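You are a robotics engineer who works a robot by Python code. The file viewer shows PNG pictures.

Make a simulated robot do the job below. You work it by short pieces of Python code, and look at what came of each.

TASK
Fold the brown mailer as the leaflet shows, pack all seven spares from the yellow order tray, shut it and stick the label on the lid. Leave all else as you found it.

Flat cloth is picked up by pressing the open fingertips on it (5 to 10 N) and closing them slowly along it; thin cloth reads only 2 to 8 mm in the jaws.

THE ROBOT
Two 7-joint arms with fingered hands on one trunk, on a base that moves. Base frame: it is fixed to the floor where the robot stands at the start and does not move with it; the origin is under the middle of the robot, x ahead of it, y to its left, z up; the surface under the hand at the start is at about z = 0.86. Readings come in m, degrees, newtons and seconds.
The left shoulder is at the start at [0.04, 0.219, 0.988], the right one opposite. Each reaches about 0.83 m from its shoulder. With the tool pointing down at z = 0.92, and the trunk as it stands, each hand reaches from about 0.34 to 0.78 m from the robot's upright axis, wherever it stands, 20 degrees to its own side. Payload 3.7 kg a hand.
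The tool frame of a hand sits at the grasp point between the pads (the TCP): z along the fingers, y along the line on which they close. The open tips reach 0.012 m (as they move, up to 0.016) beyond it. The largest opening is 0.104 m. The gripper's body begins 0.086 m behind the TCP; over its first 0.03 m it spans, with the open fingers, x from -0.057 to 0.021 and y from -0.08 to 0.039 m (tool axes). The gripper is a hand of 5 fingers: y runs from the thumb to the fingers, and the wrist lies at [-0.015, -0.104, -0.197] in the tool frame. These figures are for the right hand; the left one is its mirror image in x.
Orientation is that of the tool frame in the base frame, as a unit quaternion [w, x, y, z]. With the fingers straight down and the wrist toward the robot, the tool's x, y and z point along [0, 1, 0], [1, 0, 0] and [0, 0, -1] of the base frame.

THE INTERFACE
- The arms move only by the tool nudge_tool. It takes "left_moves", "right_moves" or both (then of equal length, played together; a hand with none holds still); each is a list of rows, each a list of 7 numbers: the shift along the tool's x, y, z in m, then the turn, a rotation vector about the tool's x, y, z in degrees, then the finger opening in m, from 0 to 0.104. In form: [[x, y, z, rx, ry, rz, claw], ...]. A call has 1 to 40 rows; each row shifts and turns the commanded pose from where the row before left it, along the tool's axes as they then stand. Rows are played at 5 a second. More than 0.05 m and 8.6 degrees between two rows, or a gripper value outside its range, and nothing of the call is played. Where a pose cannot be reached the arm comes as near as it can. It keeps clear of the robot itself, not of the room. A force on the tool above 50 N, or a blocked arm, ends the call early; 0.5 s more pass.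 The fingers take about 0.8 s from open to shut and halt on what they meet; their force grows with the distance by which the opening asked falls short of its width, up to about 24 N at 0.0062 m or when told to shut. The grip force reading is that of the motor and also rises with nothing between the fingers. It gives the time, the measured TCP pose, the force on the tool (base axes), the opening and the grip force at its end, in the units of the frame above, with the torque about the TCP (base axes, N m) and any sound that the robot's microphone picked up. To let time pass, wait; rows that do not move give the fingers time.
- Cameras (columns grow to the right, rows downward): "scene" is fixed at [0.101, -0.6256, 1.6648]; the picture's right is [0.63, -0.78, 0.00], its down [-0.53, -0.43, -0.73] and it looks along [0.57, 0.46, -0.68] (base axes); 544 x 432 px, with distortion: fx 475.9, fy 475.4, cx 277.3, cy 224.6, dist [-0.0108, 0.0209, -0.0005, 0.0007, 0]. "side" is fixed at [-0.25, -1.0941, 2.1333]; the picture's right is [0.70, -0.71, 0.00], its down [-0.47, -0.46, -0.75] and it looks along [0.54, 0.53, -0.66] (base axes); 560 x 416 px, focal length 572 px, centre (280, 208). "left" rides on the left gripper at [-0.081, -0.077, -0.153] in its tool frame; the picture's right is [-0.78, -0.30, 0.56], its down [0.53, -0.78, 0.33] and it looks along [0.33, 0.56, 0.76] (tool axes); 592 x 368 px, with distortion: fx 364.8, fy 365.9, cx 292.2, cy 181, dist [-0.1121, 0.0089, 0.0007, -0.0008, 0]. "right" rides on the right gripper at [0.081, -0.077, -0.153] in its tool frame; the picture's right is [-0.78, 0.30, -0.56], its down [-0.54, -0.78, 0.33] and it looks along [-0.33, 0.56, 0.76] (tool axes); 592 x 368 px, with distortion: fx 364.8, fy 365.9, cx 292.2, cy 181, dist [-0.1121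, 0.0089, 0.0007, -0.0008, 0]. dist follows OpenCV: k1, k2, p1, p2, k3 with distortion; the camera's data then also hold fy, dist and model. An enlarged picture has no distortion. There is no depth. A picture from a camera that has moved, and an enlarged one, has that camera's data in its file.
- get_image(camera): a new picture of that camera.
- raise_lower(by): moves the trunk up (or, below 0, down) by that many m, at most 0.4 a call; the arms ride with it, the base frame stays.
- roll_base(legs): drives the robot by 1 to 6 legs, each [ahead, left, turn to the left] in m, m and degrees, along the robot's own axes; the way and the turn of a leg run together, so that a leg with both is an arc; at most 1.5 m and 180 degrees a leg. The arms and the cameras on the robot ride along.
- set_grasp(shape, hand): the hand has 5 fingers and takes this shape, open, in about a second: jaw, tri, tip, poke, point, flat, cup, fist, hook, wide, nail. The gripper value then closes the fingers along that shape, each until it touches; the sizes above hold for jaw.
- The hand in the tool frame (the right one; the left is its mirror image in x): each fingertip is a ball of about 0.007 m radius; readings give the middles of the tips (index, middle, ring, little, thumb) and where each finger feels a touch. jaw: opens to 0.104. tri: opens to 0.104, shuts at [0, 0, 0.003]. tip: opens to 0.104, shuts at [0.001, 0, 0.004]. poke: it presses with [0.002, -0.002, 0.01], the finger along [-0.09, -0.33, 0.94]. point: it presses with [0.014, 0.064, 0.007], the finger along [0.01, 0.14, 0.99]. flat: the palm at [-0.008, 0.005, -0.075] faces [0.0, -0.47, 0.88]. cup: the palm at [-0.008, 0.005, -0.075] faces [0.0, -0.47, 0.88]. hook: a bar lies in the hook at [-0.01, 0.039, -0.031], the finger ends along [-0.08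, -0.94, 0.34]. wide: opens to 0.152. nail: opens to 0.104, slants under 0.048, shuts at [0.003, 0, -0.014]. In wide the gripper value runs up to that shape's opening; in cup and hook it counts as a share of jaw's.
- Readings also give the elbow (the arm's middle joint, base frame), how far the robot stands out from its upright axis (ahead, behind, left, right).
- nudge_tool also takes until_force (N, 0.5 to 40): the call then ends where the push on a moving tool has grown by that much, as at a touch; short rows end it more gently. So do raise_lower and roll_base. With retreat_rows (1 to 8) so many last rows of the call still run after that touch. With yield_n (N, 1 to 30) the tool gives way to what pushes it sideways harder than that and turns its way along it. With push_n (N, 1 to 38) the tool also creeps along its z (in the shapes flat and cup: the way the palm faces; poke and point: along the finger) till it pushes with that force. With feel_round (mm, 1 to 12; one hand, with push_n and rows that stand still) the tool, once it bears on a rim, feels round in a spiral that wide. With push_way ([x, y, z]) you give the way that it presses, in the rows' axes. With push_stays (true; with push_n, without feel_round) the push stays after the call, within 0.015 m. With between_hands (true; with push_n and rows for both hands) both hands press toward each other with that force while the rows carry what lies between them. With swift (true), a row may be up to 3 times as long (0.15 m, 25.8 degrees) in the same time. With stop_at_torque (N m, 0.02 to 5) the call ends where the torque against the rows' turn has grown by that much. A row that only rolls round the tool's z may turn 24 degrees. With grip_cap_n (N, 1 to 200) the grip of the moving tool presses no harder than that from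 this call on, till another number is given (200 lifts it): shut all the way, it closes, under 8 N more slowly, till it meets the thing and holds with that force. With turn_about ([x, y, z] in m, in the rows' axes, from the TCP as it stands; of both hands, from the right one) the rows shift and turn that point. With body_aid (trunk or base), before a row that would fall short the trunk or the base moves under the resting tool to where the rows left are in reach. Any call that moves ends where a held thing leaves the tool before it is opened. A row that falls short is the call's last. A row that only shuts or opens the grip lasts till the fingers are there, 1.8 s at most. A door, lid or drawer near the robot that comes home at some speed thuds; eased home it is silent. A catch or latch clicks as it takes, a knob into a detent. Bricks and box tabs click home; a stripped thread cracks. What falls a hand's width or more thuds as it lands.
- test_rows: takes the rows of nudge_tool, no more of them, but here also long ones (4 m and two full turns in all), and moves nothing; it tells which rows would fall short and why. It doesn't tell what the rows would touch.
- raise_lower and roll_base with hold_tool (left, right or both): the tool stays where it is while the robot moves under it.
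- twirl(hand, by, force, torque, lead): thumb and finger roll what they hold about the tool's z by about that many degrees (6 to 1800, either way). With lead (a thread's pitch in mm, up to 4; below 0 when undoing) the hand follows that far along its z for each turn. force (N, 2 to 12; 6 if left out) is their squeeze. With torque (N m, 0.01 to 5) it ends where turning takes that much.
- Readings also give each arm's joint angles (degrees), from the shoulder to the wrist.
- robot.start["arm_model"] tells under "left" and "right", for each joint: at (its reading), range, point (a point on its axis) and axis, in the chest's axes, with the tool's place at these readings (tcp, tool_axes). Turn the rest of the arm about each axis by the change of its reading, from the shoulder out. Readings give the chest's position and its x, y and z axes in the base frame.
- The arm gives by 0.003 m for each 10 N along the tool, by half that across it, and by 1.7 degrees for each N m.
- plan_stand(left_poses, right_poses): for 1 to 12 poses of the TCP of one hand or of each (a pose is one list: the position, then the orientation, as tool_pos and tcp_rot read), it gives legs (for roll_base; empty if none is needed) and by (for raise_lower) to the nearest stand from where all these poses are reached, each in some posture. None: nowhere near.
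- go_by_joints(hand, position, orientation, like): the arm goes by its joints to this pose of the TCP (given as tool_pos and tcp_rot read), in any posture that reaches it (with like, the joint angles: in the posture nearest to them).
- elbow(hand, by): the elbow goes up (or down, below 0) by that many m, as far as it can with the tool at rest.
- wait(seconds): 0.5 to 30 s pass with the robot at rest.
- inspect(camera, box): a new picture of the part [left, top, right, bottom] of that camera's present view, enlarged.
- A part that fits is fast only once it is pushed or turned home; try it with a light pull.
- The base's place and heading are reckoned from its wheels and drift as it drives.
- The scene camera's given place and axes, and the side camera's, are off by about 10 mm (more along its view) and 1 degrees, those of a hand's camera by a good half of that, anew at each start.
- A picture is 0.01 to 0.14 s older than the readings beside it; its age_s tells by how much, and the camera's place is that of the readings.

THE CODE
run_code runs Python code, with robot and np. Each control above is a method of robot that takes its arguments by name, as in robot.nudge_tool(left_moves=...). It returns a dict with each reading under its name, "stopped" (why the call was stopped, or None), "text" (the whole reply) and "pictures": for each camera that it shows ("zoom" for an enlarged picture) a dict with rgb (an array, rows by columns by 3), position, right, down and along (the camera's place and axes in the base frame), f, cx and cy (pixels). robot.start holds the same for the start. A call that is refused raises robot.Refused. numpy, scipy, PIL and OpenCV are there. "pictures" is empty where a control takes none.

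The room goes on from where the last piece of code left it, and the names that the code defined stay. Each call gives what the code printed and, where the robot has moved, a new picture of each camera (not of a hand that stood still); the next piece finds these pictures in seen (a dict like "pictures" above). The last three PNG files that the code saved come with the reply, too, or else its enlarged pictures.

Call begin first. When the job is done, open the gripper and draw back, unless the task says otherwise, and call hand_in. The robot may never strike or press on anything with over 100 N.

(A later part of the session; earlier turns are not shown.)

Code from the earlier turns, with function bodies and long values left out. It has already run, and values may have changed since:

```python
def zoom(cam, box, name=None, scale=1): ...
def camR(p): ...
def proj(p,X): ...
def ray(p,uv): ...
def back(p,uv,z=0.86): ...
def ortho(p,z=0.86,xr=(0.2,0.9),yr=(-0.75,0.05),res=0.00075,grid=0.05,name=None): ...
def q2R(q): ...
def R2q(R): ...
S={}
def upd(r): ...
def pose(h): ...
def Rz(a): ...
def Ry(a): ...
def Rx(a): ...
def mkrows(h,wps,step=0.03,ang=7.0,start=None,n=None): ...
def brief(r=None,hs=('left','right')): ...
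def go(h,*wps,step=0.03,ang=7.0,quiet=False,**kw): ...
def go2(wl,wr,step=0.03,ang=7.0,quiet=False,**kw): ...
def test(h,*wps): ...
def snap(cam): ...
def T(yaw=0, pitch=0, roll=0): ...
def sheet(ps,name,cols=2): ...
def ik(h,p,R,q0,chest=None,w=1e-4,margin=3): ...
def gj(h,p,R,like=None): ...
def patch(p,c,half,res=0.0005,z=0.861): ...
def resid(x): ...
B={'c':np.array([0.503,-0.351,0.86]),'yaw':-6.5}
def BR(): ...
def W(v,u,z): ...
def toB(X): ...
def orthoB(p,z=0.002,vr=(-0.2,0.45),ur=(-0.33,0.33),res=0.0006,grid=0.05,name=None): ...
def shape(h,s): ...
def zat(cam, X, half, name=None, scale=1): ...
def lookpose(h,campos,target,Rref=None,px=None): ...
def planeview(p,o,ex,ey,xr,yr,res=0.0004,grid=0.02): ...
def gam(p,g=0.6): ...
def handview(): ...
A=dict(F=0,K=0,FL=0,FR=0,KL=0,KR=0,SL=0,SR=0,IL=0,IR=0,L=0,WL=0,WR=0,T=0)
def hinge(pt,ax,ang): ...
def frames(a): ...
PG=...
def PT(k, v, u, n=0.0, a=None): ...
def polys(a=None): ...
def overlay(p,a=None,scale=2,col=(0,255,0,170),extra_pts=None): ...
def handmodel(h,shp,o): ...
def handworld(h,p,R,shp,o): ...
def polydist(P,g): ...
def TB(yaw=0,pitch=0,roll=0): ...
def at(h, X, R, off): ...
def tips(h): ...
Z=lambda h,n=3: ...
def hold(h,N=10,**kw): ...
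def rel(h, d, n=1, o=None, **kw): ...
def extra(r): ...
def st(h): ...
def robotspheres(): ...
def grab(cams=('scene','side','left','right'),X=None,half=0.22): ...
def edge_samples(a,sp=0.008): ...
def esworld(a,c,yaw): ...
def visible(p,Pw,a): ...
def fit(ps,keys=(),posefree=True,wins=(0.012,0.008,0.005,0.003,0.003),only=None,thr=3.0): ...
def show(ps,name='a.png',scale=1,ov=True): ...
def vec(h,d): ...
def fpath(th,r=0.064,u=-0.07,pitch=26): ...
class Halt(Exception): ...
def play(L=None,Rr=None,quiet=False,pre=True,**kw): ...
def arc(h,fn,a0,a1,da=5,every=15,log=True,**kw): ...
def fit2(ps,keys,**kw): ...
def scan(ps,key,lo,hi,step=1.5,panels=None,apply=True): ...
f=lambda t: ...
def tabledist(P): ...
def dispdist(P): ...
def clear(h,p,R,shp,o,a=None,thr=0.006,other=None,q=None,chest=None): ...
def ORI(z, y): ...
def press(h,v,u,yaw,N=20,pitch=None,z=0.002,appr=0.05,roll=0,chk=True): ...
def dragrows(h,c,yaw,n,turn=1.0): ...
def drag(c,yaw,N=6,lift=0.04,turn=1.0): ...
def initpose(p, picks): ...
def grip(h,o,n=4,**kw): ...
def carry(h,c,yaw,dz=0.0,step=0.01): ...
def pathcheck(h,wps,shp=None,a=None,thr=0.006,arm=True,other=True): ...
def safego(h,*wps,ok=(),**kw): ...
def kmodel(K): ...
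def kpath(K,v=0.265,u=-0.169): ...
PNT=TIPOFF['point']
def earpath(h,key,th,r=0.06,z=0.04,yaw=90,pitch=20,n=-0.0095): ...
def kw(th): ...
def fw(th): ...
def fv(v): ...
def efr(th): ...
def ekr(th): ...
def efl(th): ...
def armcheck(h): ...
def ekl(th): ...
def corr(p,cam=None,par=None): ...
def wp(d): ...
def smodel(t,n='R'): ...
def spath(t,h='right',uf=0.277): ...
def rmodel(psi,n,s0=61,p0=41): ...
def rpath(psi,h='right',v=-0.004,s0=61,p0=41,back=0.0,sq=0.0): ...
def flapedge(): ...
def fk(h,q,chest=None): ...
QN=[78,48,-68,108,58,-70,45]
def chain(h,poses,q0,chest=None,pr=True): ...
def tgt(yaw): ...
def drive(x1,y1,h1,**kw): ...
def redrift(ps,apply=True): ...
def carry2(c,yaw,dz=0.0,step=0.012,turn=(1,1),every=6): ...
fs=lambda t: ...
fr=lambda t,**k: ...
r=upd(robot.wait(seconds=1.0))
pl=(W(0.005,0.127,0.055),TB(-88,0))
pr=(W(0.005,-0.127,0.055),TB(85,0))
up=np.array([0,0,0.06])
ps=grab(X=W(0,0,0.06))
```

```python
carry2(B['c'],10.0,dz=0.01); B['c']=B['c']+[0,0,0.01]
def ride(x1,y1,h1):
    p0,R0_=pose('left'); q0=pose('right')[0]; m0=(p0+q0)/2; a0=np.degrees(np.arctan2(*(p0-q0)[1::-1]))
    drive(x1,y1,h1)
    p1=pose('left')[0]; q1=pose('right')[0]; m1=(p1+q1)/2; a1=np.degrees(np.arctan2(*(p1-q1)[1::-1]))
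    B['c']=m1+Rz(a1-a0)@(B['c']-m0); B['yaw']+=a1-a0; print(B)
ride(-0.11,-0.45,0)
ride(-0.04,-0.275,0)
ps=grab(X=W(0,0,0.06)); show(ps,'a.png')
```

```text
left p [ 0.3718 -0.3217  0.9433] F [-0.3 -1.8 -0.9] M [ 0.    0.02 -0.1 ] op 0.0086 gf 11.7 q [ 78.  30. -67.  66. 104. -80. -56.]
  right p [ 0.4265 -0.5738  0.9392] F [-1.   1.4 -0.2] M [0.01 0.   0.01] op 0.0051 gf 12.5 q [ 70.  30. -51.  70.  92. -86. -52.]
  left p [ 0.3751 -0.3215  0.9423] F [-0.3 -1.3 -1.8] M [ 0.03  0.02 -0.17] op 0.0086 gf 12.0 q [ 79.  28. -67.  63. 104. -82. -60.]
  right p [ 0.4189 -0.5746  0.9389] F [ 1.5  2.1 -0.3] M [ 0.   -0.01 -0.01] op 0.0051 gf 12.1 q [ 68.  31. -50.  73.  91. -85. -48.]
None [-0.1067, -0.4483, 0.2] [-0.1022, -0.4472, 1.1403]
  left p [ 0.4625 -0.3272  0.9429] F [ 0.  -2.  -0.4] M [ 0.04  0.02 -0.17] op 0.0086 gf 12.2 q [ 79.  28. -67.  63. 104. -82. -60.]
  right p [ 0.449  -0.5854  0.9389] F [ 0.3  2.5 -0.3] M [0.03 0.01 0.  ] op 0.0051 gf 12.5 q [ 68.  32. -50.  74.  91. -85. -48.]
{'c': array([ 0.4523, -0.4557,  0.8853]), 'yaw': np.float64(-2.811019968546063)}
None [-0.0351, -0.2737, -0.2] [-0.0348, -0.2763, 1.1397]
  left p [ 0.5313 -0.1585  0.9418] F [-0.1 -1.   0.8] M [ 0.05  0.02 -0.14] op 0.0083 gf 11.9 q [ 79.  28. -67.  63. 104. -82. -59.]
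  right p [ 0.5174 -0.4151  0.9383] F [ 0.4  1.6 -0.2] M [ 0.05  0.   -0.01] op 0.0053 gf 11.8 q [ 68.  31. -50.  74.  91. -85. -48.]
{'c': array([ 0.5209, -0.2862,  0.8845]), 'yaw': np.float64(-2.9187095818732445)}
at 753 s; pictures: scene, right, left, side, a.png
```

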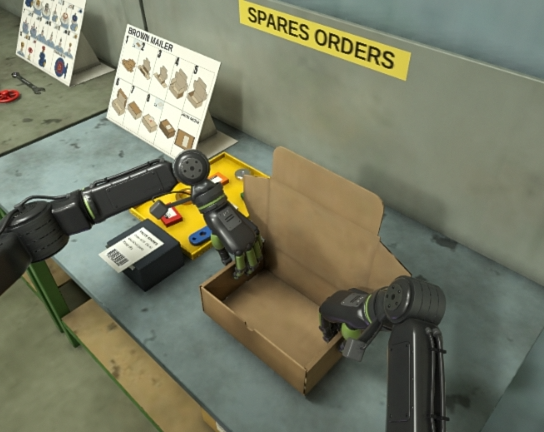

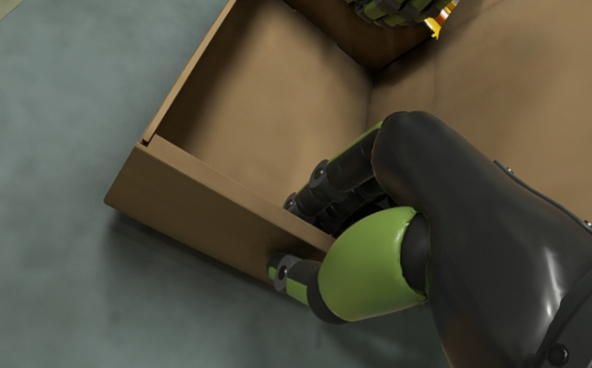

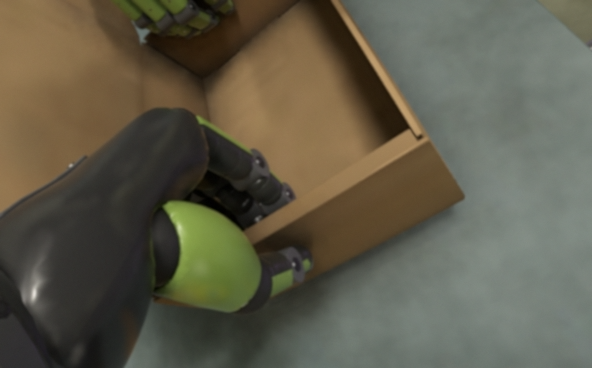

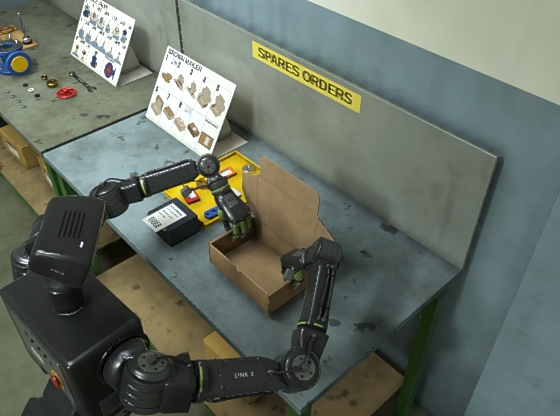

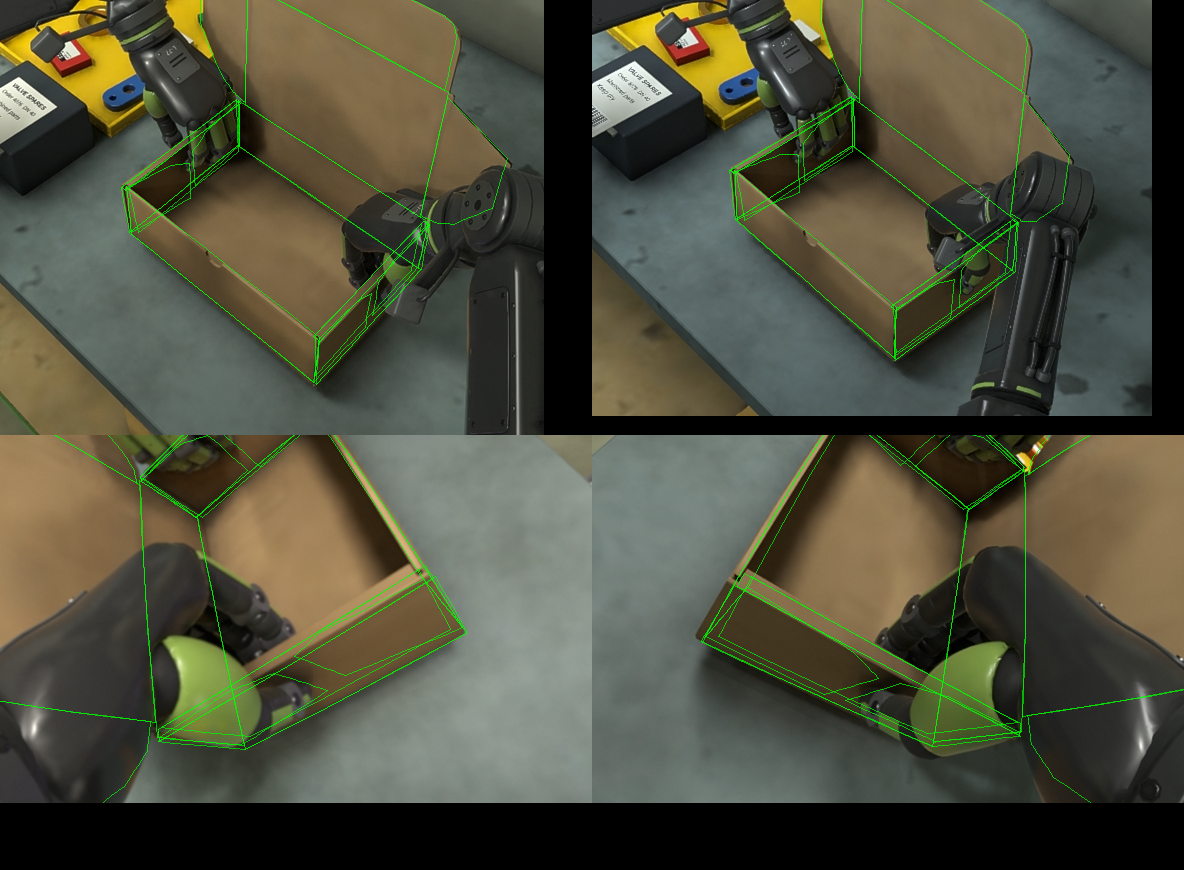

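```python
go2([(pose('left')[0]+[0,0,-0.028],None)],[(pose('right')[0]+[0,0,-0.026],None)],step=0.004,until_force=3)
B['c'][2]=0.86
play([[0,0,0,0,0,0,0.045]]*4,[[0,0,0,0,0,0,0.045]]*4,grip_cap_n=200)
go2([(pose('left')[0]+BR()@[-0.005,0,0.045],None),(pose('left')[0]+BR()@[-0.03,0,0.075],None)],[(pose('right')[0]+BR()@[-0.005,0,0.045],None),(pose('right')[0]+BR()@[-0.03,0,0.075],None)])
ps=grab(X=W(0.03,0,0.12),half=0.24); redrift(ps); ps=grab(X=W(0.03,0,0.12),half=0.24); fit2(ps,['F','K','L','WL','WR','T']); show(ps,'a.png')
print(PG['WL'],PG['T'],PG['L'])
```

```text
touch: stopped in row 7 (right h
  left p [ 0.5314 -0.1589  0.919 ] F [ 0.1 -0.7 -0.5] M [ 0.04 -0.04 -0.11] op 0.0082 gf 11.7 q [ 76.  28. -67.  62. 103. -80. -61.]
  right p [ 0.5163 -0.4148  0.9157] F [0.4 1.  0.6] M [ 0.04 -0.02 -0.01] op 0.0057 gf 11.9 q [ 66.  31. -51.  74.  90. -83. -49.]
  left p [ 0.5316 -0.1586  0.9194] F [ 0.  -0.4  0.6] M [ 0.   -0.03 -0.02] op 0.0435 gf 0.1 q [ 76.  28. -67.  62. 103. -80. -61.]
  right p [ 0.5159 -0.4166  0.9148] F [0.8 0.3 0.4] M [ 0.   -0.05  0.02] op 0.0464 gf 0.1 q [ 66.  31. -51.  73.  90. -83. -49.]
  left p [ 0.5005 -0.1572  0.995 ] F [-0.4 -0.2 -0.2] M [ 0.   -0.01 -0.02] op 0.0435 gf 0.1 q [ 81.  32. -63.  73. 105. -86. -51.]
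  right p [ 0.4884 -0.4129  0.9911] F [-0.2 -1.4  0.1] M [ 0.    0.   -0.06] op 0.0464 gf 0.0 q [ 71.  34. -48.  82.  93. -89. -40.]
fit c [ 0.5195 -0.2869] yaw -3.7 {} med 0.46 n 900
fit c [ 0.5194 -0.2882] yaw -4.3 {} med 0.45 n 721
fixed [ 0.5195 -0.2869  0.86  ] -3.671063048023455 hand [ 0.5194 -0.2882  0.86  ] -4.303212812216731
[ 0.0011 -0.0068  0.    ]
fit c [ 0.5195 -0.2884] yaw -4.0 {'F': 92.8, 'K': 87.2, 'L': 0.0, 'WL': 2.7, 'WR': 6.5, 'T': -1.7} med 0.51 n 1662
[(0.165, 0.119), (0.169, 0.137), (0.184, 0.156), (0.235, 0.188), (0.299, 0.188), (0.322, 0.119)] [(0.3275, -0.115), (0.388, -0.115), (0.397, -0.11), (0.401, -0.1), (0.401, 0.1), (0.397, 0.11), (0.388, 0.115), (0.3275, 0.115)] [(0.1615, -0.119), (0.3275, -0.119), (0.3275, 0.119), (0.1615, 0.119)]
at 759 s; pictures: scene, right, left, side, a.png
```

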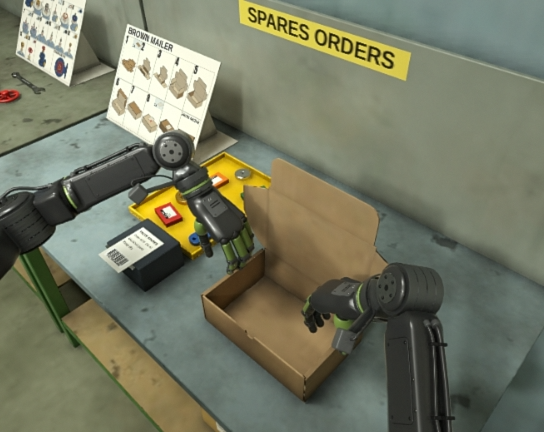

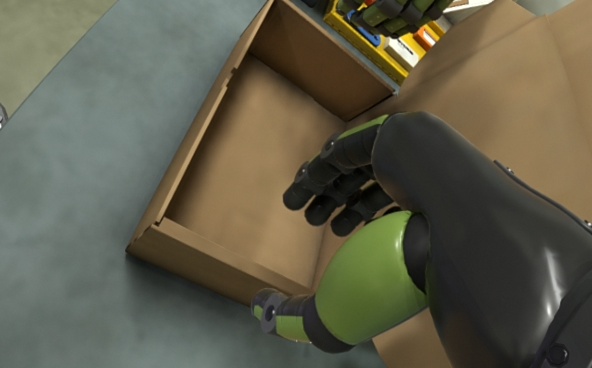

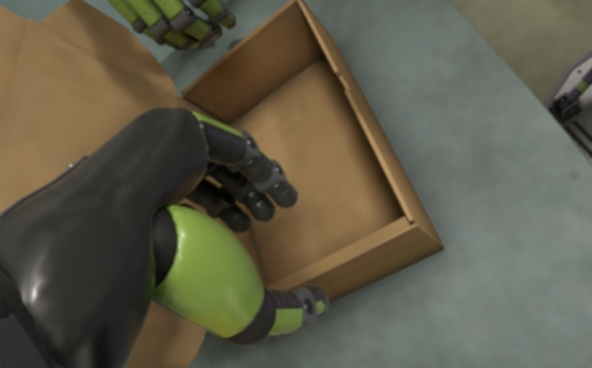

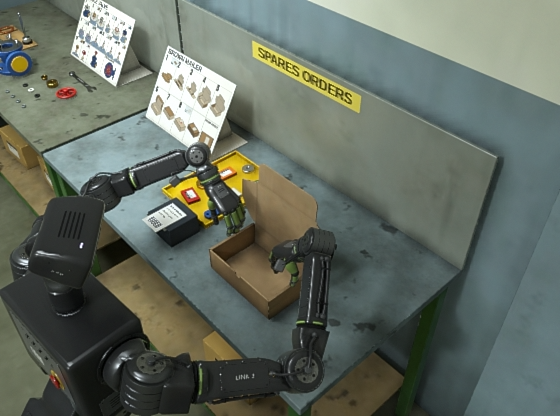

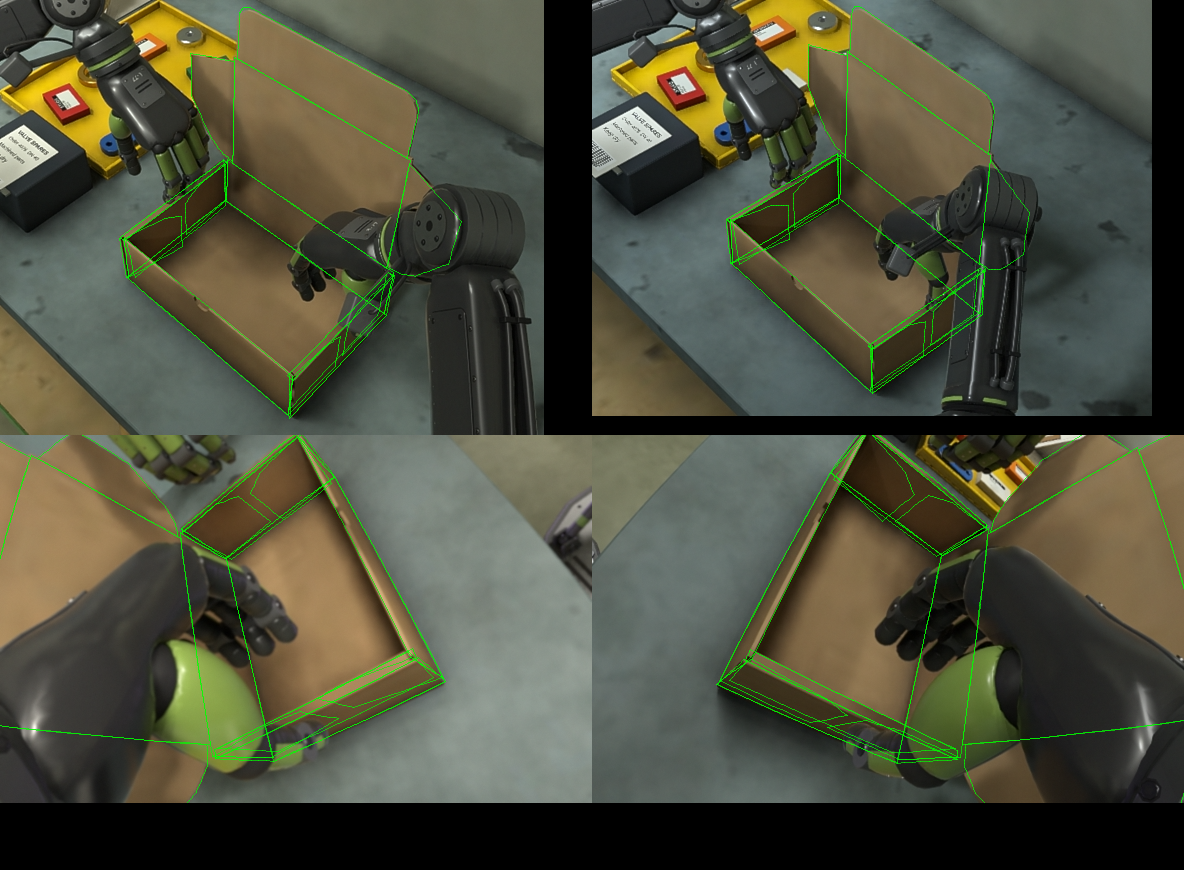

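```python
def wpath(t,h='left',yaw=80,pitch=40,L=None,back=0.0,vf=0.245,uf=0.178):
    n='L' if h=='left' else 'R'; s=1 if n=='L' else -1
    a={'W'+n:t}
    if L is not None: a['L']=L
    return at(h,PT('W'+n,vf,s*uf,-0.0085-back,a),TB(-s*yaw,pitch),PNT)
ph=at('right',W(-0.01,-0.005,0.009),TB(66,0),PNT); ot=('right',*ph,'point',0)
print(clear('right',*ph,'point',0)); chain('right',[ph],S['right_joint angles'])
for yaw,pitch in((85,40),(80,25),(75,20),(85,10)):
    print(yaw,pitch)
    q=S['left_joint angles']
    for t in (0,30,60,90,125):
        w=wpath(t,'left',yaw,pitch); q,e=ik('left',*w,q); print('  ',t,q.round(),round(e*1000),clear('left',*w,'point',0,{'WL':t},other=ot,q=q))
```

```text
{'index-base': -1.8, 'index-table': 1.7}
    r [ 57.  30. -52.  90.  71. -71. -17.] 0 elbow [ 0.24 -0.64  1.  ]
85 40
   0 [ 82.  20. -48.   8. 126. -92. -98.] 49 {'index-WL': -0.5, 'hands index/index': 238.0}
   30 [ 81.  20. -50.   8. 128. -96. -98.] 29 {'index-WL': 0.7, 'hands index/index': 223.0}
   60 [ 81.  19. -51.   8. 129. -99. -97.] 9 {'index-WL': 0.4, 'hands index/palm': 199.0}
   90 [ 76.  24. -50.  25. 131. -93. -90.] 0 {'index-WL': 0.2, 'hands index/palm': 170.0}
   125 [ 74.  22. -51.  30. 131. -88. -87.] 0 {'index-WL': -0.0, 'hands index/palm': 142.0}
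80 25
   0 [ 87.  19. -53.   8. 116. -90. -92.] 30 {'index-WL': -1.9, 'hands index/index': 238.0}
   30 [ 87.  19. -55.   8. 117. -95. -92.] 10 {'index-WL': 0.8, 'hands index/index': 223.0}
   60 [ 80.  28. -53.  33. 119. -89. -80.] 0 {'index-WL': 0.5, 'hands index/palm': 199.0}
   90 [ 76.  31. -53.  47. 120. -84. -73.] 0 {'index-WL': 0.3, 'hands index/palm': 170.0}
   125 [ 76.  29. -54.  48. 119. -80. -70.] 0 {'index-WL': 0.0, 'hands index/palm': 142.0}
75 20
   0 [ 89.  18. -56.   8. 113. -89. -88.] 16 {'index-WL': -3.2, 'hands index/index': 238.0}
   30 [ 85.  25. -55.  24. 114. -89. -80.] 0 {'index-WL': 0.8, 'hands index/index': 223.0}
   60 [ 78.  33. -54.  47. 116. -83. -69.] 0 {'index-WL': 0.6, 'hands index/palm': 199.0}
   90 [ 76.  35. -54.  57. 115. -78. -63.] 0 {'index-WL': 0.3, 'hands index/palm': 170.0}
   125 [ 76.  32. -55.  58. 114. -75. -60.] 0 {'index-WL': 0.1, 'hands index/palm': 142.0}
85 10
   0 [ 93.  15. -61.   8. 107. -92. -92.] 39 {'index-WL': -1.4, 'hands index/index': 238.0}
   30 [ 93.  16. -62.   8. 109. -96. -91.] 19 {'index-WL': 0.8, 'hands index/index': 223.0}
   60 [ 92.  16. -62.  12. 110. -99. -87.] 0 {'index-WL': 0.5, 'hands index/palm': 199.0}
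   90 [ 87.  24. -61.  36. 111. -93. -74.] 0 {'index-WL': 0.3, 'hands index/palm': 170.0}
   125 [ 87.  21. -61.  37. 111. -90. -71.] 0 {'index-WL': 0.1, 'hands index/palm': 142.0}
at 759 s; pictures: none, as the robot has not moved
```

```python
ch=(0.008,-0.22,1.139,0)
chain('right',[ph],S['right_joint angles'],ch)
for yaw,pitch in((82,25),):
    q=S['left_joint angles']
    for t in (0,30,60,90,125):
        w=wpath(t,'left',yaw,pitch); q,e=ik('left',*w,q,ch); print('  ',t,q.round(),round(e*1000),clear('left',*w,'point',0,{'WL':t},other=ot,q=q,chest=ch))
def tpath(t,h='left',u=0.07,d=0.055,yaw=0,k=0.75,p0=0,L=None):
    a={'T':t}
    if L is not None: a['L']=L
    R=TB(yaw,p0+k*t); return (PT('T',0.3275+d,u,0,a)-R@np.array([0,0,0.003]),R,0.0)
for ch in ((0.008,-0.22,1.139,0),(-0.05,-0.25,1.139,0),(-0.05,-0.25,1.25,0),(-0.1,-0.3,1.2,0)):
    print(ch); q=QN; chain('right',[ph],S['right_joint angles'],ch)
    for t in (0,30,60,90,112):
        w=tpath(t); q,e=ik('left',*w[:2],q,ch); print('  ',t,q.round(),round(e*1000),clear('left',*w[:2],'jaw',0.003,{'T':t,'WL':90},thr=-0.001,other=ot,q=q,chest=ch))
```

```text
r [ 50.  43. -49. 102.  75. -71. -17.] 0 elbow [ 0.24 -0.64  1.  ]
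   0 [ 85.  17. -52.  15. 116. -92. -87.] 0 {'index-WL': -1.5, 'hands index/index': 238.0}
   30 [ 76.  29. -51.  45. 118. -85. -73.] 0 {'index-WL': 0.8, 'hands index/index': 223.0}
   60 [ 72.  33. -50.  59. 118. -80. -66.] 0 {'index-WL': 0.5, 'hands index/palm': 199.0}
   90 [ 70.  34. -51.  66. 117. -76. -62.] 0 {'index-WL': 0.3, 'hands index/palm': 170.0}
   125 [ 71.  30. -52.  66. 115. -73. -59.] 0 {'index-WL': 0.0, 'hands index/palm': 142.0}
(0.008, -0.22, 1.139, 0)
    r [ 50.  43. -49. 102.  75. -71. -17.] 0 elbow [ 0.24 -0.64  1.  ]
   0 [105.   3. -69.  55.  63. -91.  44.] 0 {'hands cam/wrist': 229.0}
   30 [ 99.  15. -71.  92.  43. -88.  65.] 0 {'hands cam/wrist': 180.0}
   60 [ 91.  21. -79. 112.  14. -89.  80.] 0 {'hands cam/wrist': 134.0}
   90 [ 84.  22. -94. 116. -22. -91.  93.] 0 {'hands cam/cam': 62.0}
   112 [  79.   20. -105.  108.  -46.  -94.  103.] 0 {'hands cam/cam': 45.0}
(-0.05, -0.25, 1.139, 0)
    r [ 57.  32. -52.  86.  74. -71. -22.] 0 elbow [ 0.23 -0.62  1.  ]
   0 [107.  -4. -68.  29.  62. -82.  27.] 0 {'hands cam/wrist': 229.0}
   30 [ 96.  16. -68.  80.  42. -81.  55.] 0 {'hands cam/wrist': 180.0}
   60 [ 86.  24. -73. 103.  12. -78.  72.] 0 {'hands cam/wrist': 134.0}
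   90 [ 75.  26. -83. 108. -26. -75.  89.] 0 {'hands cam/cam': 62.0}
   112 [ 70.  24. -91.  99. -53. -77. 105.] 0 {'hands cam/cam': 45.0}
(-0.05, -0.25, 1.25, 0)
    r [ 48.  30. -55.  77.  71. -59. -31.] 0 elbow [ 0.21 -0.61  1.07]
   0 [ 94.   5. -72.  50.  58. -78.  39.] 0 {'hands cam/wrist': 229.0}
   30 [ 85.  19. -74.  88.  32. -75.  63.] 0 {'hands cam/wrist': 180.0}
   60 [ 74.  25. -79. 104.  -3. -74.  80.] 0 {'hands cam/wrist': 134.0}
   90 [ 65.  25. -90. 100. -41. -75. 100.] 0 {'hands cam/cam': 62.0}
   112 [ 62.  20. -97.  86. -63. -81. 117.] 0 {'hands cam/cam': 45.0}
(-0.1, -0.3, 1.2, 0)
    r [ 59.  19. -57.  64.  73. -62. -31.] 0 elbow [ 0.21 -0.61  1.05]
   0 [104.  -8. -64.   8.  61. -70.  12.] 3 {'hands cam/wrist': 229.0}
   30 [ 86.  19. -64.  75.  36. -71.  47.] 0 {'hands cam/wrist': 180.0}
   60 [ 71.  27. -64.  96.   3. -64.  65.] 0 {'hands cam/wrist': 134.0}
   90 [ 59.  29. -69.  97. -39. -57.  90.] 0 {'hands cam/cam': 62.0}
   112 [ 56.  26. -77.  85. -69. -62. 116.] 0 {'hands cam/cam': 45.0}
at 759 s; pictures: none, as the robot has not moved
```

```python
go2([(W(-0.09,0.15,0.15),TB(-75,10))],[(W(-0.09,-0.16,0.15),TB(66,0))])
drive(0.005,-0.20,0)
shape('right','point'); shape('left','point')
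ps=grab(X=W(0.03,0,0.12),half=0.24); redrift(ps); ps=grab(X=W(0.03,0,0.12),half=0.24); fit2(ps,['L','WL','WR','T']); show(ps,'a.png')
ph=at('right',W(-0.01,-0.005,0.019),TB(66,0),PNT)
safego('right',(ph[0]+[0,0,0.11],ph[1]),(ph[0]+[0,0,0.05],ph[1]))
press('right',-0.01,-0.005,66,N=20,pitch=0)
```

```text
left p [ 0.4393 -0.1329  1.0095] F [ 0.2  0.9 -0.5] M [-0.01 -0.01  0.02] op 0.0435 gf 0.1 q [ 74.  51. -58.  99. 109. -71. -36.]
  right p [ 0.4202 -0.4418  1.0106] F [ 0.1  0.  -0.8] M [-0.01 -0.01  0.03] op 0.0464 gf 0.0 q [ 65.  49. -43. 109.  88. -84.  -9.]
None [0.0016, -0.2047, -0.1] [0.0047, -0.2034, 1.1391]
  left p [ 0.4797 -0.0597  1.0088] F [ 0.3 -0.7 -0.8] M [ 0.01 -0.01  0.04] op 0.0435 gf 0.0 q [ 74.  51. -58.  99. 109. -71. -36.]
  right p [ 0.4592 -0.3695  1.0103] F [-0.4 -0.2  0.2] M [-0.01 -0.01  0.02] op 0.0464 gf 0.0 q [ 65.  49. -43. 109.  89. -84.  -9.]
right point 0.0001 [[0.0135, 0.0643, -0.0013], [-0.0101, -0.0096, -0.052], [-0.0251, -0.0099, -0.0593], [-0.038, -0.0111, -0.0613], [0.0189, 0.0337, -0.0283]]
left point 0.0 [[-0.0145, 0.0639, 0.0008], [0.0101, -0.0074, -0.0516], [0.0253, -0.011, -0.0566], [0.0376, -0.0098, -0.0605], [-0.0171, 0.0345, -0.0274]]
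fit c [ 0.5195 -0.2879] yaw -3.7 {} med 0.39 n 821
fit c [ 0.5202 -0.2863] yaw -4.3 {} med 0.86 n 811
fixed [ 0.5195 -0.2879  0.86  ] -3.732163064392192 hand [ 0.5202 -0.2863  0.86  ] -4.306031074069947
[ 0.0018 -0.0051  0.    ]
fit c [ 0.5202 -0.2862] yaw -3.9 {'L': -0.1, 'WL': 2.3, 'WR': 3.1, 'T': -1.4} med 0.57 n 1621
pathcheck right {}
  right p [ 0.4969 -0.3512  0.9297] F [-0.9 -0.1  0.3] M [ 0.01  0.01 -0.03] op 0.0963 gf 0.0 q [ 58.  44. -48. 101.  80. -76. -16.]
  right idx [-0.0117 -0.0023  0.0085] th [-0.0288 -0.0322  0.0332] F [-3.  -5.6 17.6] op 0.0958 [[0.0177, 0.0681, 0.0041], None, None, None, None]
at 771 s; pictures: scene, right, left, side, a.png
```

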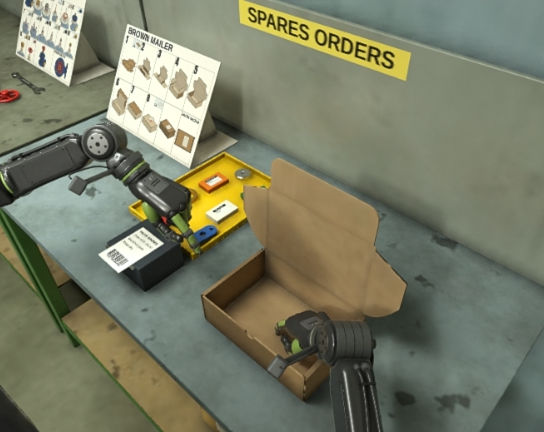

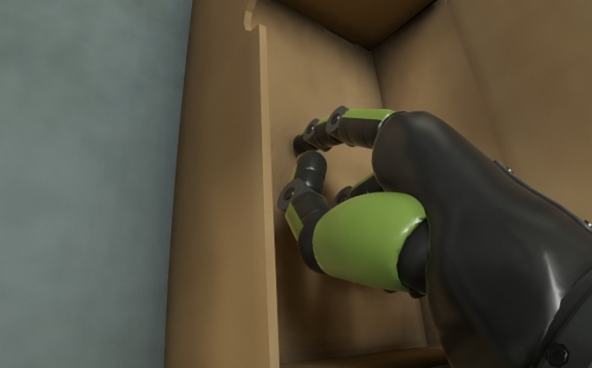

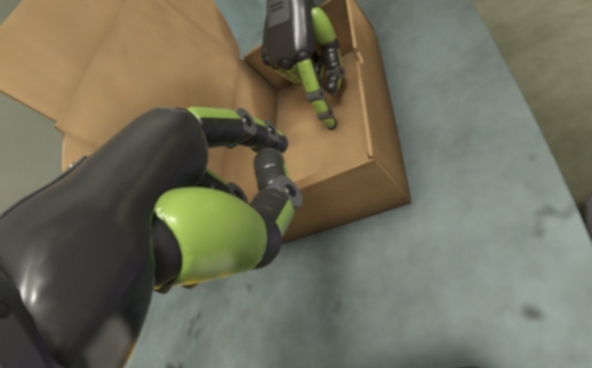

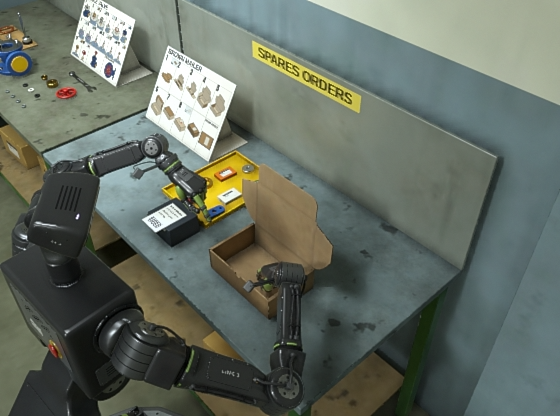

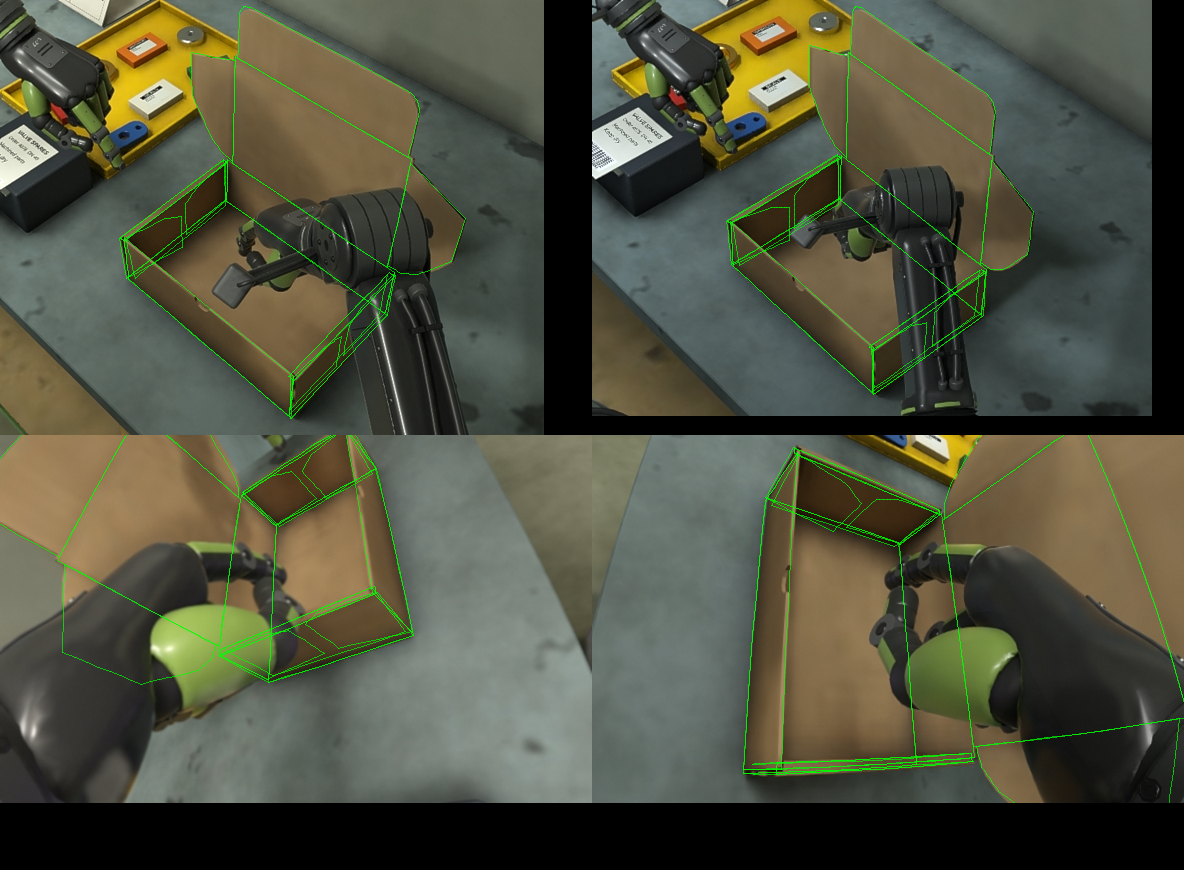

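```python
fw=lambda t,**k:wpath(t,'left',80,22,uf=0.176,**k)
w0=fw(0,back=0.007); R_=w0[1]
wa=(w0[0]+BR()@[-0.06,0.04,0.0],R_); wb=(w0[0]+BR()@[0,0.035,0.0],R_)
chain('left',[wa,wb,w0],S['left_joint angles']); test('left',wa,wb,w0)
safego('left',wa,wb,w0,until_force=3)
arc('left',fw,0,60,da=6,every=30,until_force=8)
A['WL']=50; A['L']=8
ps=grab(X=W(0.05,0.1,0.15),half=0.2); fit2(ps,['L','WL','WR','T']); show(ps,'a.png')
```

```text
l [ 75.  36. -52.  53. 118. -84. -70.] 0 elbow [0.3  0.19 1.08]
    l [ 88.  15. -54.   8. 113. -93. -89.] 6 elbow [0.35 0.08 1.14]
    l [ 88.  12. -54.   8. 113. -91. -88.] 0 elbow [0.36 0.07 1.14]
left hand would fall short: row 5 (row 5: the arm is stretched; short by 0.011 m and 0.0 degrees; another posture of the arm reaches the last pose; with body_aid the robot looks for a place from which the rows are in reach)
left fingertips at the last pose, as now bent (base frame): [[0.644, -0.119, 1.022], [0.659, -0.03, 1.05], [0.673, -0.024, 1.054], [0.685, -0.022, 1.058], [0.636, -0.08, 1.036]]
pathcheck left {'IK': -6}
Traceback (most recent call last):
  File "code116", line 5, in <module>
    safego('left',wa,wb,w0,until_force=3)
    ~~~~~~^^^^^^^^^^^^^^^^^^^^^^^^^^^^^^^
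  File "code49", line 22, in safego
    if bad: raise Halt('unsafe %s'%bad)
            ^^^^^^^^^^^^^^^^^^^^^^^^^^^
Halt: unsafe {'IK': -6}
at 771 s; pictures: scene, side
```

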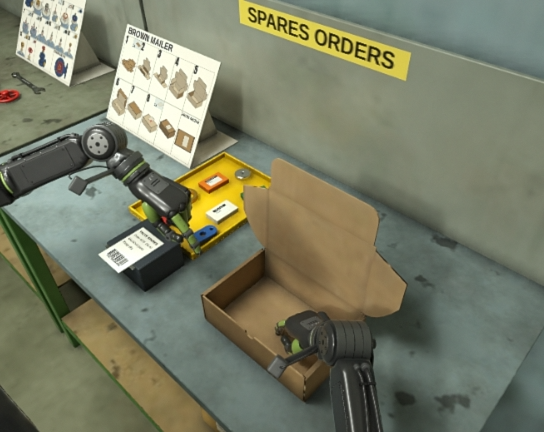

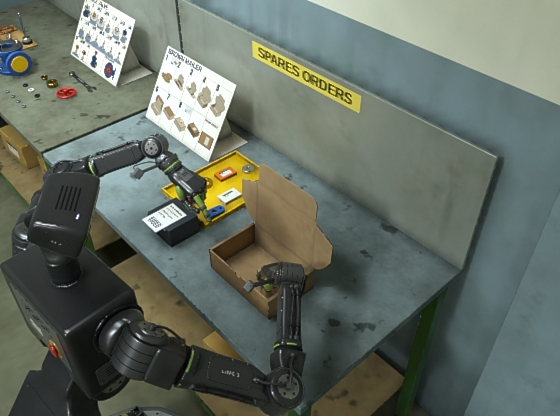

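```python
fw=lambda t,**k:wpath(t,'left',68,22,uf=0.176,**k)
w0=fw(0,back=0.011); R_=w0[1]
wa=(w0[0]+BR()@[-0.06,0.04,0.0],R_); wb=(w0[0]+BR()@[0,0.033,0.0],R_)
chain('left',[wa,wb,w0],S['left_joint angles'])
safego('left',wa,wb,w0,until_force=3)
arc('left',fw,-6,60,da=6,every=36,until_force=8)
A['WL']=50; A['L']=8
ps=grab(X=W(0.05,0.1,0.15),half=0.2); fit2(ps,['L','WL','WR','T']); show(ps,'a.png')
```

```text
l [ 70.  44. -53.  71. 115. -70. -55.] 0 elbow [0.27 0.22 1.07]
    l [ 77.  32. -54.  47. 114. -75. -65.] 0 elbow [0.32 0.17 1.09]
    l [ 76.  30. -55.  51. 113. -71. -61.] 0 elbow [0.32 0.16 1.08]
pathcheck left {}
  left p [ 0.6425 -0.061   0.9987] F [-0.3 -0.6  0.8] M [0.01 0.   0.  ] op 0.0 gf 0.1 q [ 76.  30. -54.  50. 112. -72. -61.]
  30  left idx [0.0741 0.1744 0.1656] th [0.0556 0.2087 0.1792] F [ 1.4 -0.5 -0.5] op 0.0963 [[-0.0192, 0.0571, -0.0233], None, None, None, None]
  60  left idx [0.0526 0.1569 0.1669] th [0.0326 0.191  0.1805] F [ 2.9  2.8 -0.3] op 0.0963 [[-0.0175, 0.063, 0.0026], None, None, None, None]
fit c [ 0.52   -0.2861] yaw -3.8 {'L': 6.5, 'WL': 50.4, 'WR': 22.8, 'T': -8.8} med 0.67 n 1115
at 785 s; pictures: scene, right, left, side, a.png
```

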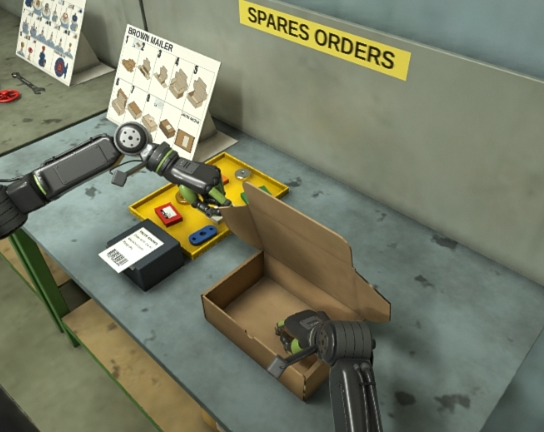

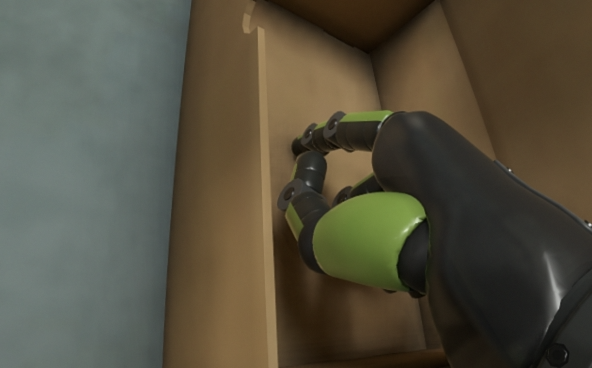

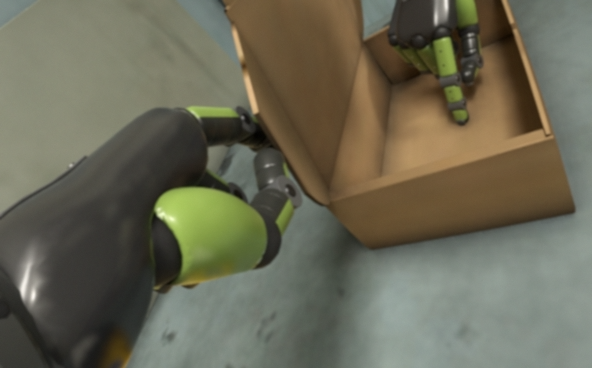

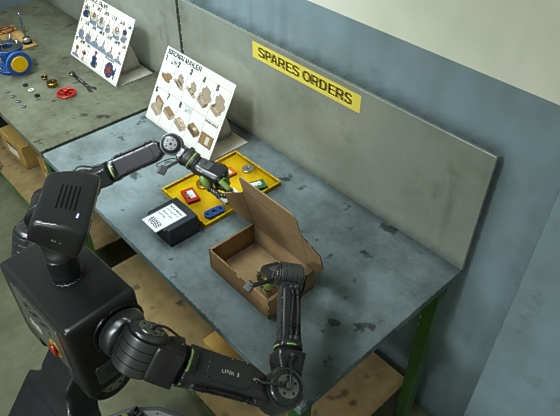

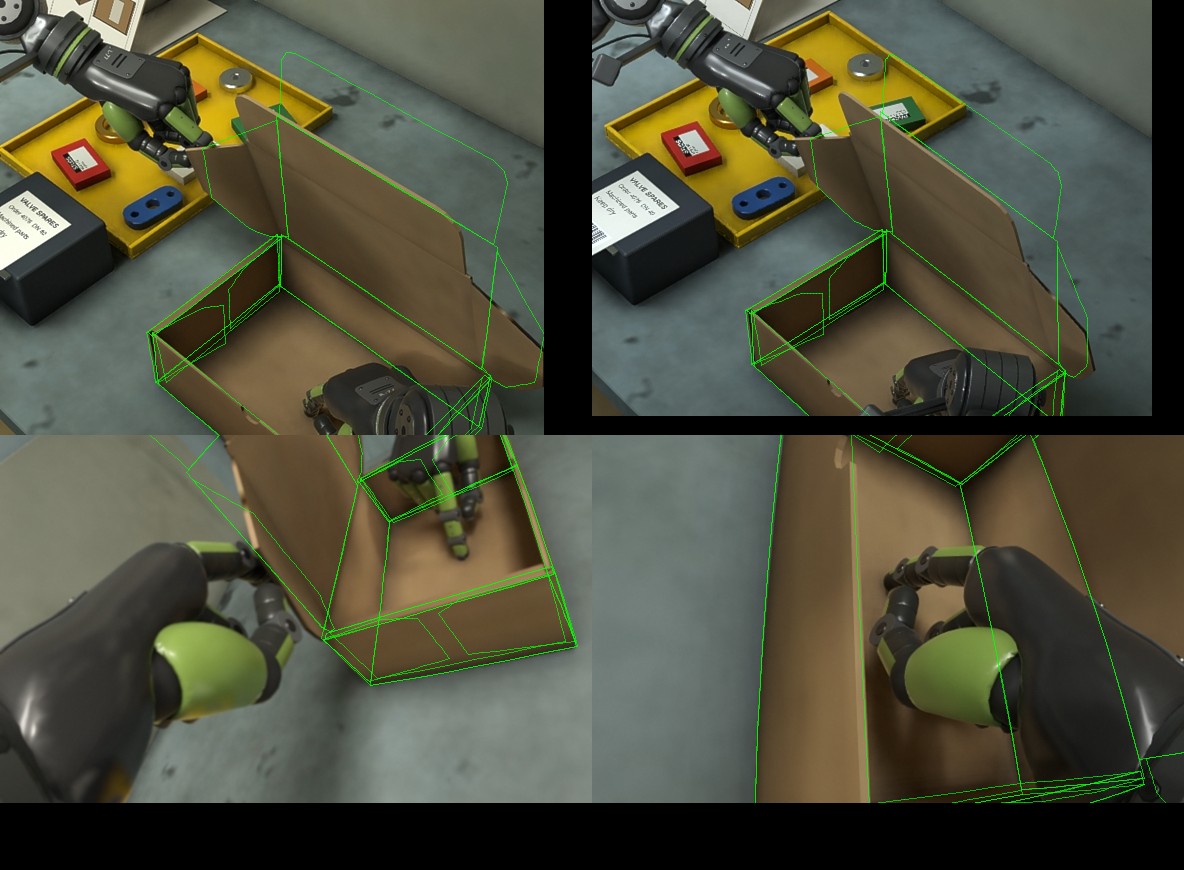

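```python
A.update(WR=3,T=0,WL=30)
scan(ps,'L',0,40,panels=['L','T','WR']); scan(ps,'WL',0,80)
fit2(ps,['L','WL','WR','T','K']); show(ps,'a.png')
```

```text
scan L [(39.0, 1980), (19.5, 1870), (7.5, 632)]
scan WL [(16.5, 406), (3.0, 396), (9.0, 376)]
fit c [ 0.5204 -0.2862] yaw -3.6 {'L': 31.7, 'WL': 12.0, 'WR': -3.7, 'T': -0.0, 'K': 92.5} med 0.54 n 1284
at 785 s; pictures: a.png
```

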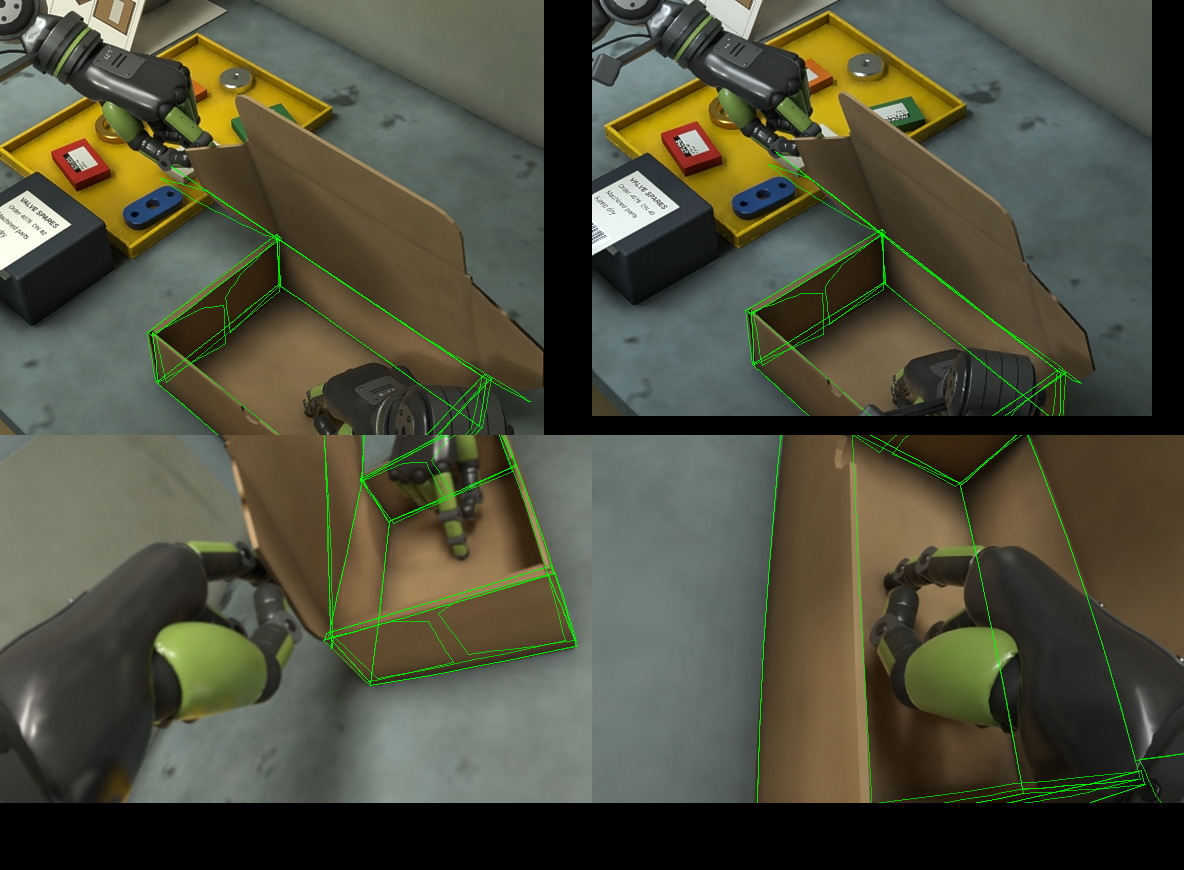

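```python
A.update(WR=3,T=0,WL=30,K=88,L=18.5)
scan(ps,'WL',0,80)
fit2(ps,['L','WL','WR','T','K']); show(ps,'a.png')
```

```text
scan WL [(25.5, 1250), (7.5, 608), (45.0, 532)]
fit c [ 0.5202 -0.2862] yaw -3.7 {'L': 12.1, 'WL': 23.4, 'WR': 4.1, 'T': 1.4, 'K': 92.4} med 0.45 n 1435
at 785 s; pictures: a.png
```

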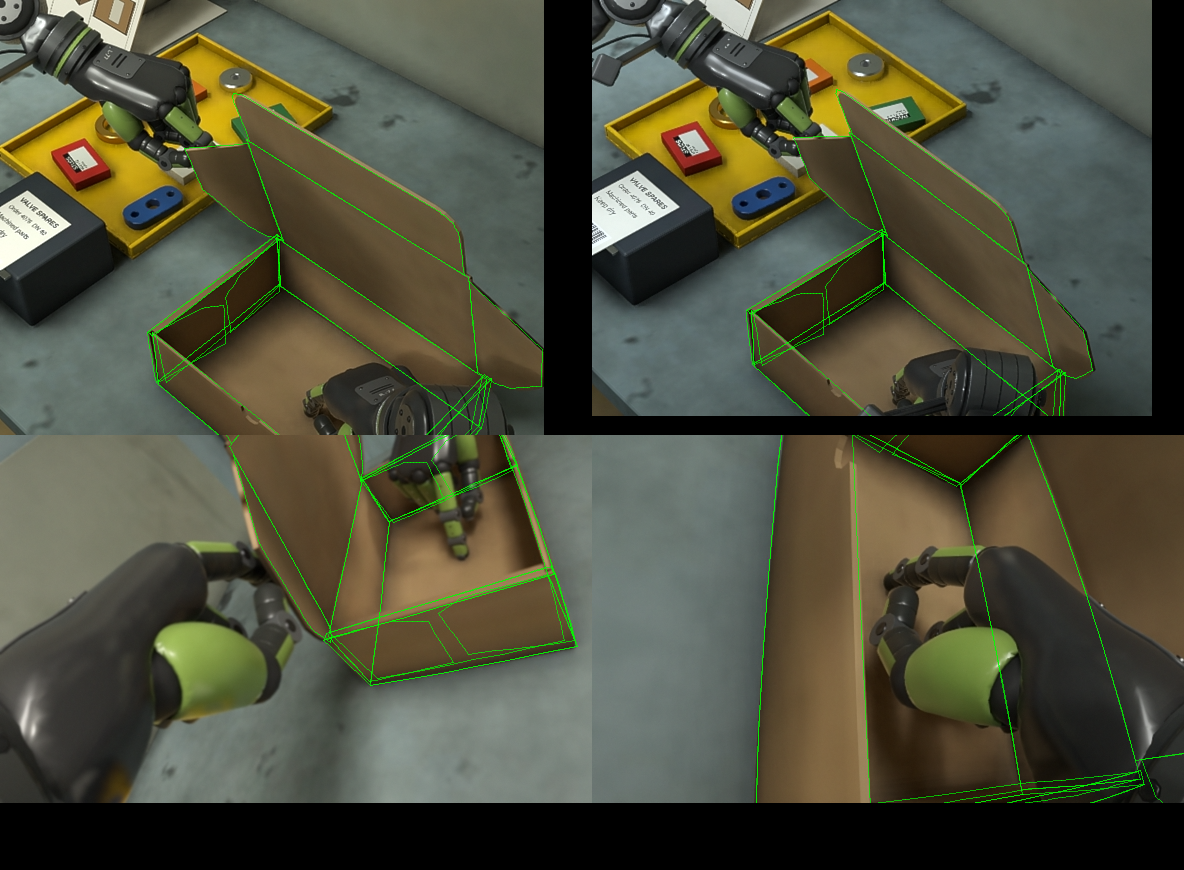

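```python
def lean(t): return float(np.interp(t,[0,15,37,60,90,120],[0,8,13,13,9,3]))
def wp2(t,h='left',yaw=68,pitch=22,back=0.0,vf=0.243,uf=0.179,ln=None):
    n='L' if h=='left' else 'R'; s=1 if n=='L' else -1; l=lean(t) if ln is None else ln
    a={'W'+n:t,'K':88+l*0.3,'L':l*0.7}
    return at(h,PT('W'+n,vf,s*uf,-0.0085-back,a),TB(-s*yaw,pitch),PNT)
go('left',wp2(10,back=0.006,uf=0.168),wp2(10,back=0.004),step=0.008); st('left')
arc('left',wp2,10,62,da=6,every=30,until_force=8)
A.update(WL=60,L=9,K=92)
ps=grab(X=W(0.05,0.1,0.15),half=0.2); scan(ps,'L',0,25,panels=['L','T','WR']); scan(ps,'WL',20,90); fit2(ps,['L','WL','K']); show(ps,'a.png')
```

```text
left p [ 0.6095 -0.0532  1.001 ] F [0.5 0.4 0. ] M [ 0.    0.01 -0.01] op 0.0001 gf 0.2 q [ 72.  37. -53.  64. 112. -69. -55.]
  left idx [0.082  0.1785 0.1647] th [0.0635 0.2141 0.1778] F [0.5 0.4 0. ] op 0.0001 
  40  left idx [0.038  0.1704 0.1525] th [0.0186 0.2047 0.1663] F [ 3.   0.9 -0.1] op 0.0961 [[-0.0182, 0.0674, 0.0046], None, None, None, None]
  62  left idx [0.0205 0.1564 0.148 ] th [0.002  0.1907 0.1618] F [1.4 1.9 0.2] op 0.0961 [[-0.0189, 0.0677, 0.0057], None, None, None, None]
scan L [(10.5, 3761)]
scan WL [(62.0, 1903), (39.5, 1124), (47.0, 1056)]
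fit c [ 0.5197 -0.2861] yaw -3.9 {'L': 10.2, 'WL': 63.2, 'K': 92.0} med 0.5 n 1423
at 791 s; pictures: scene, left, side, a.png
```

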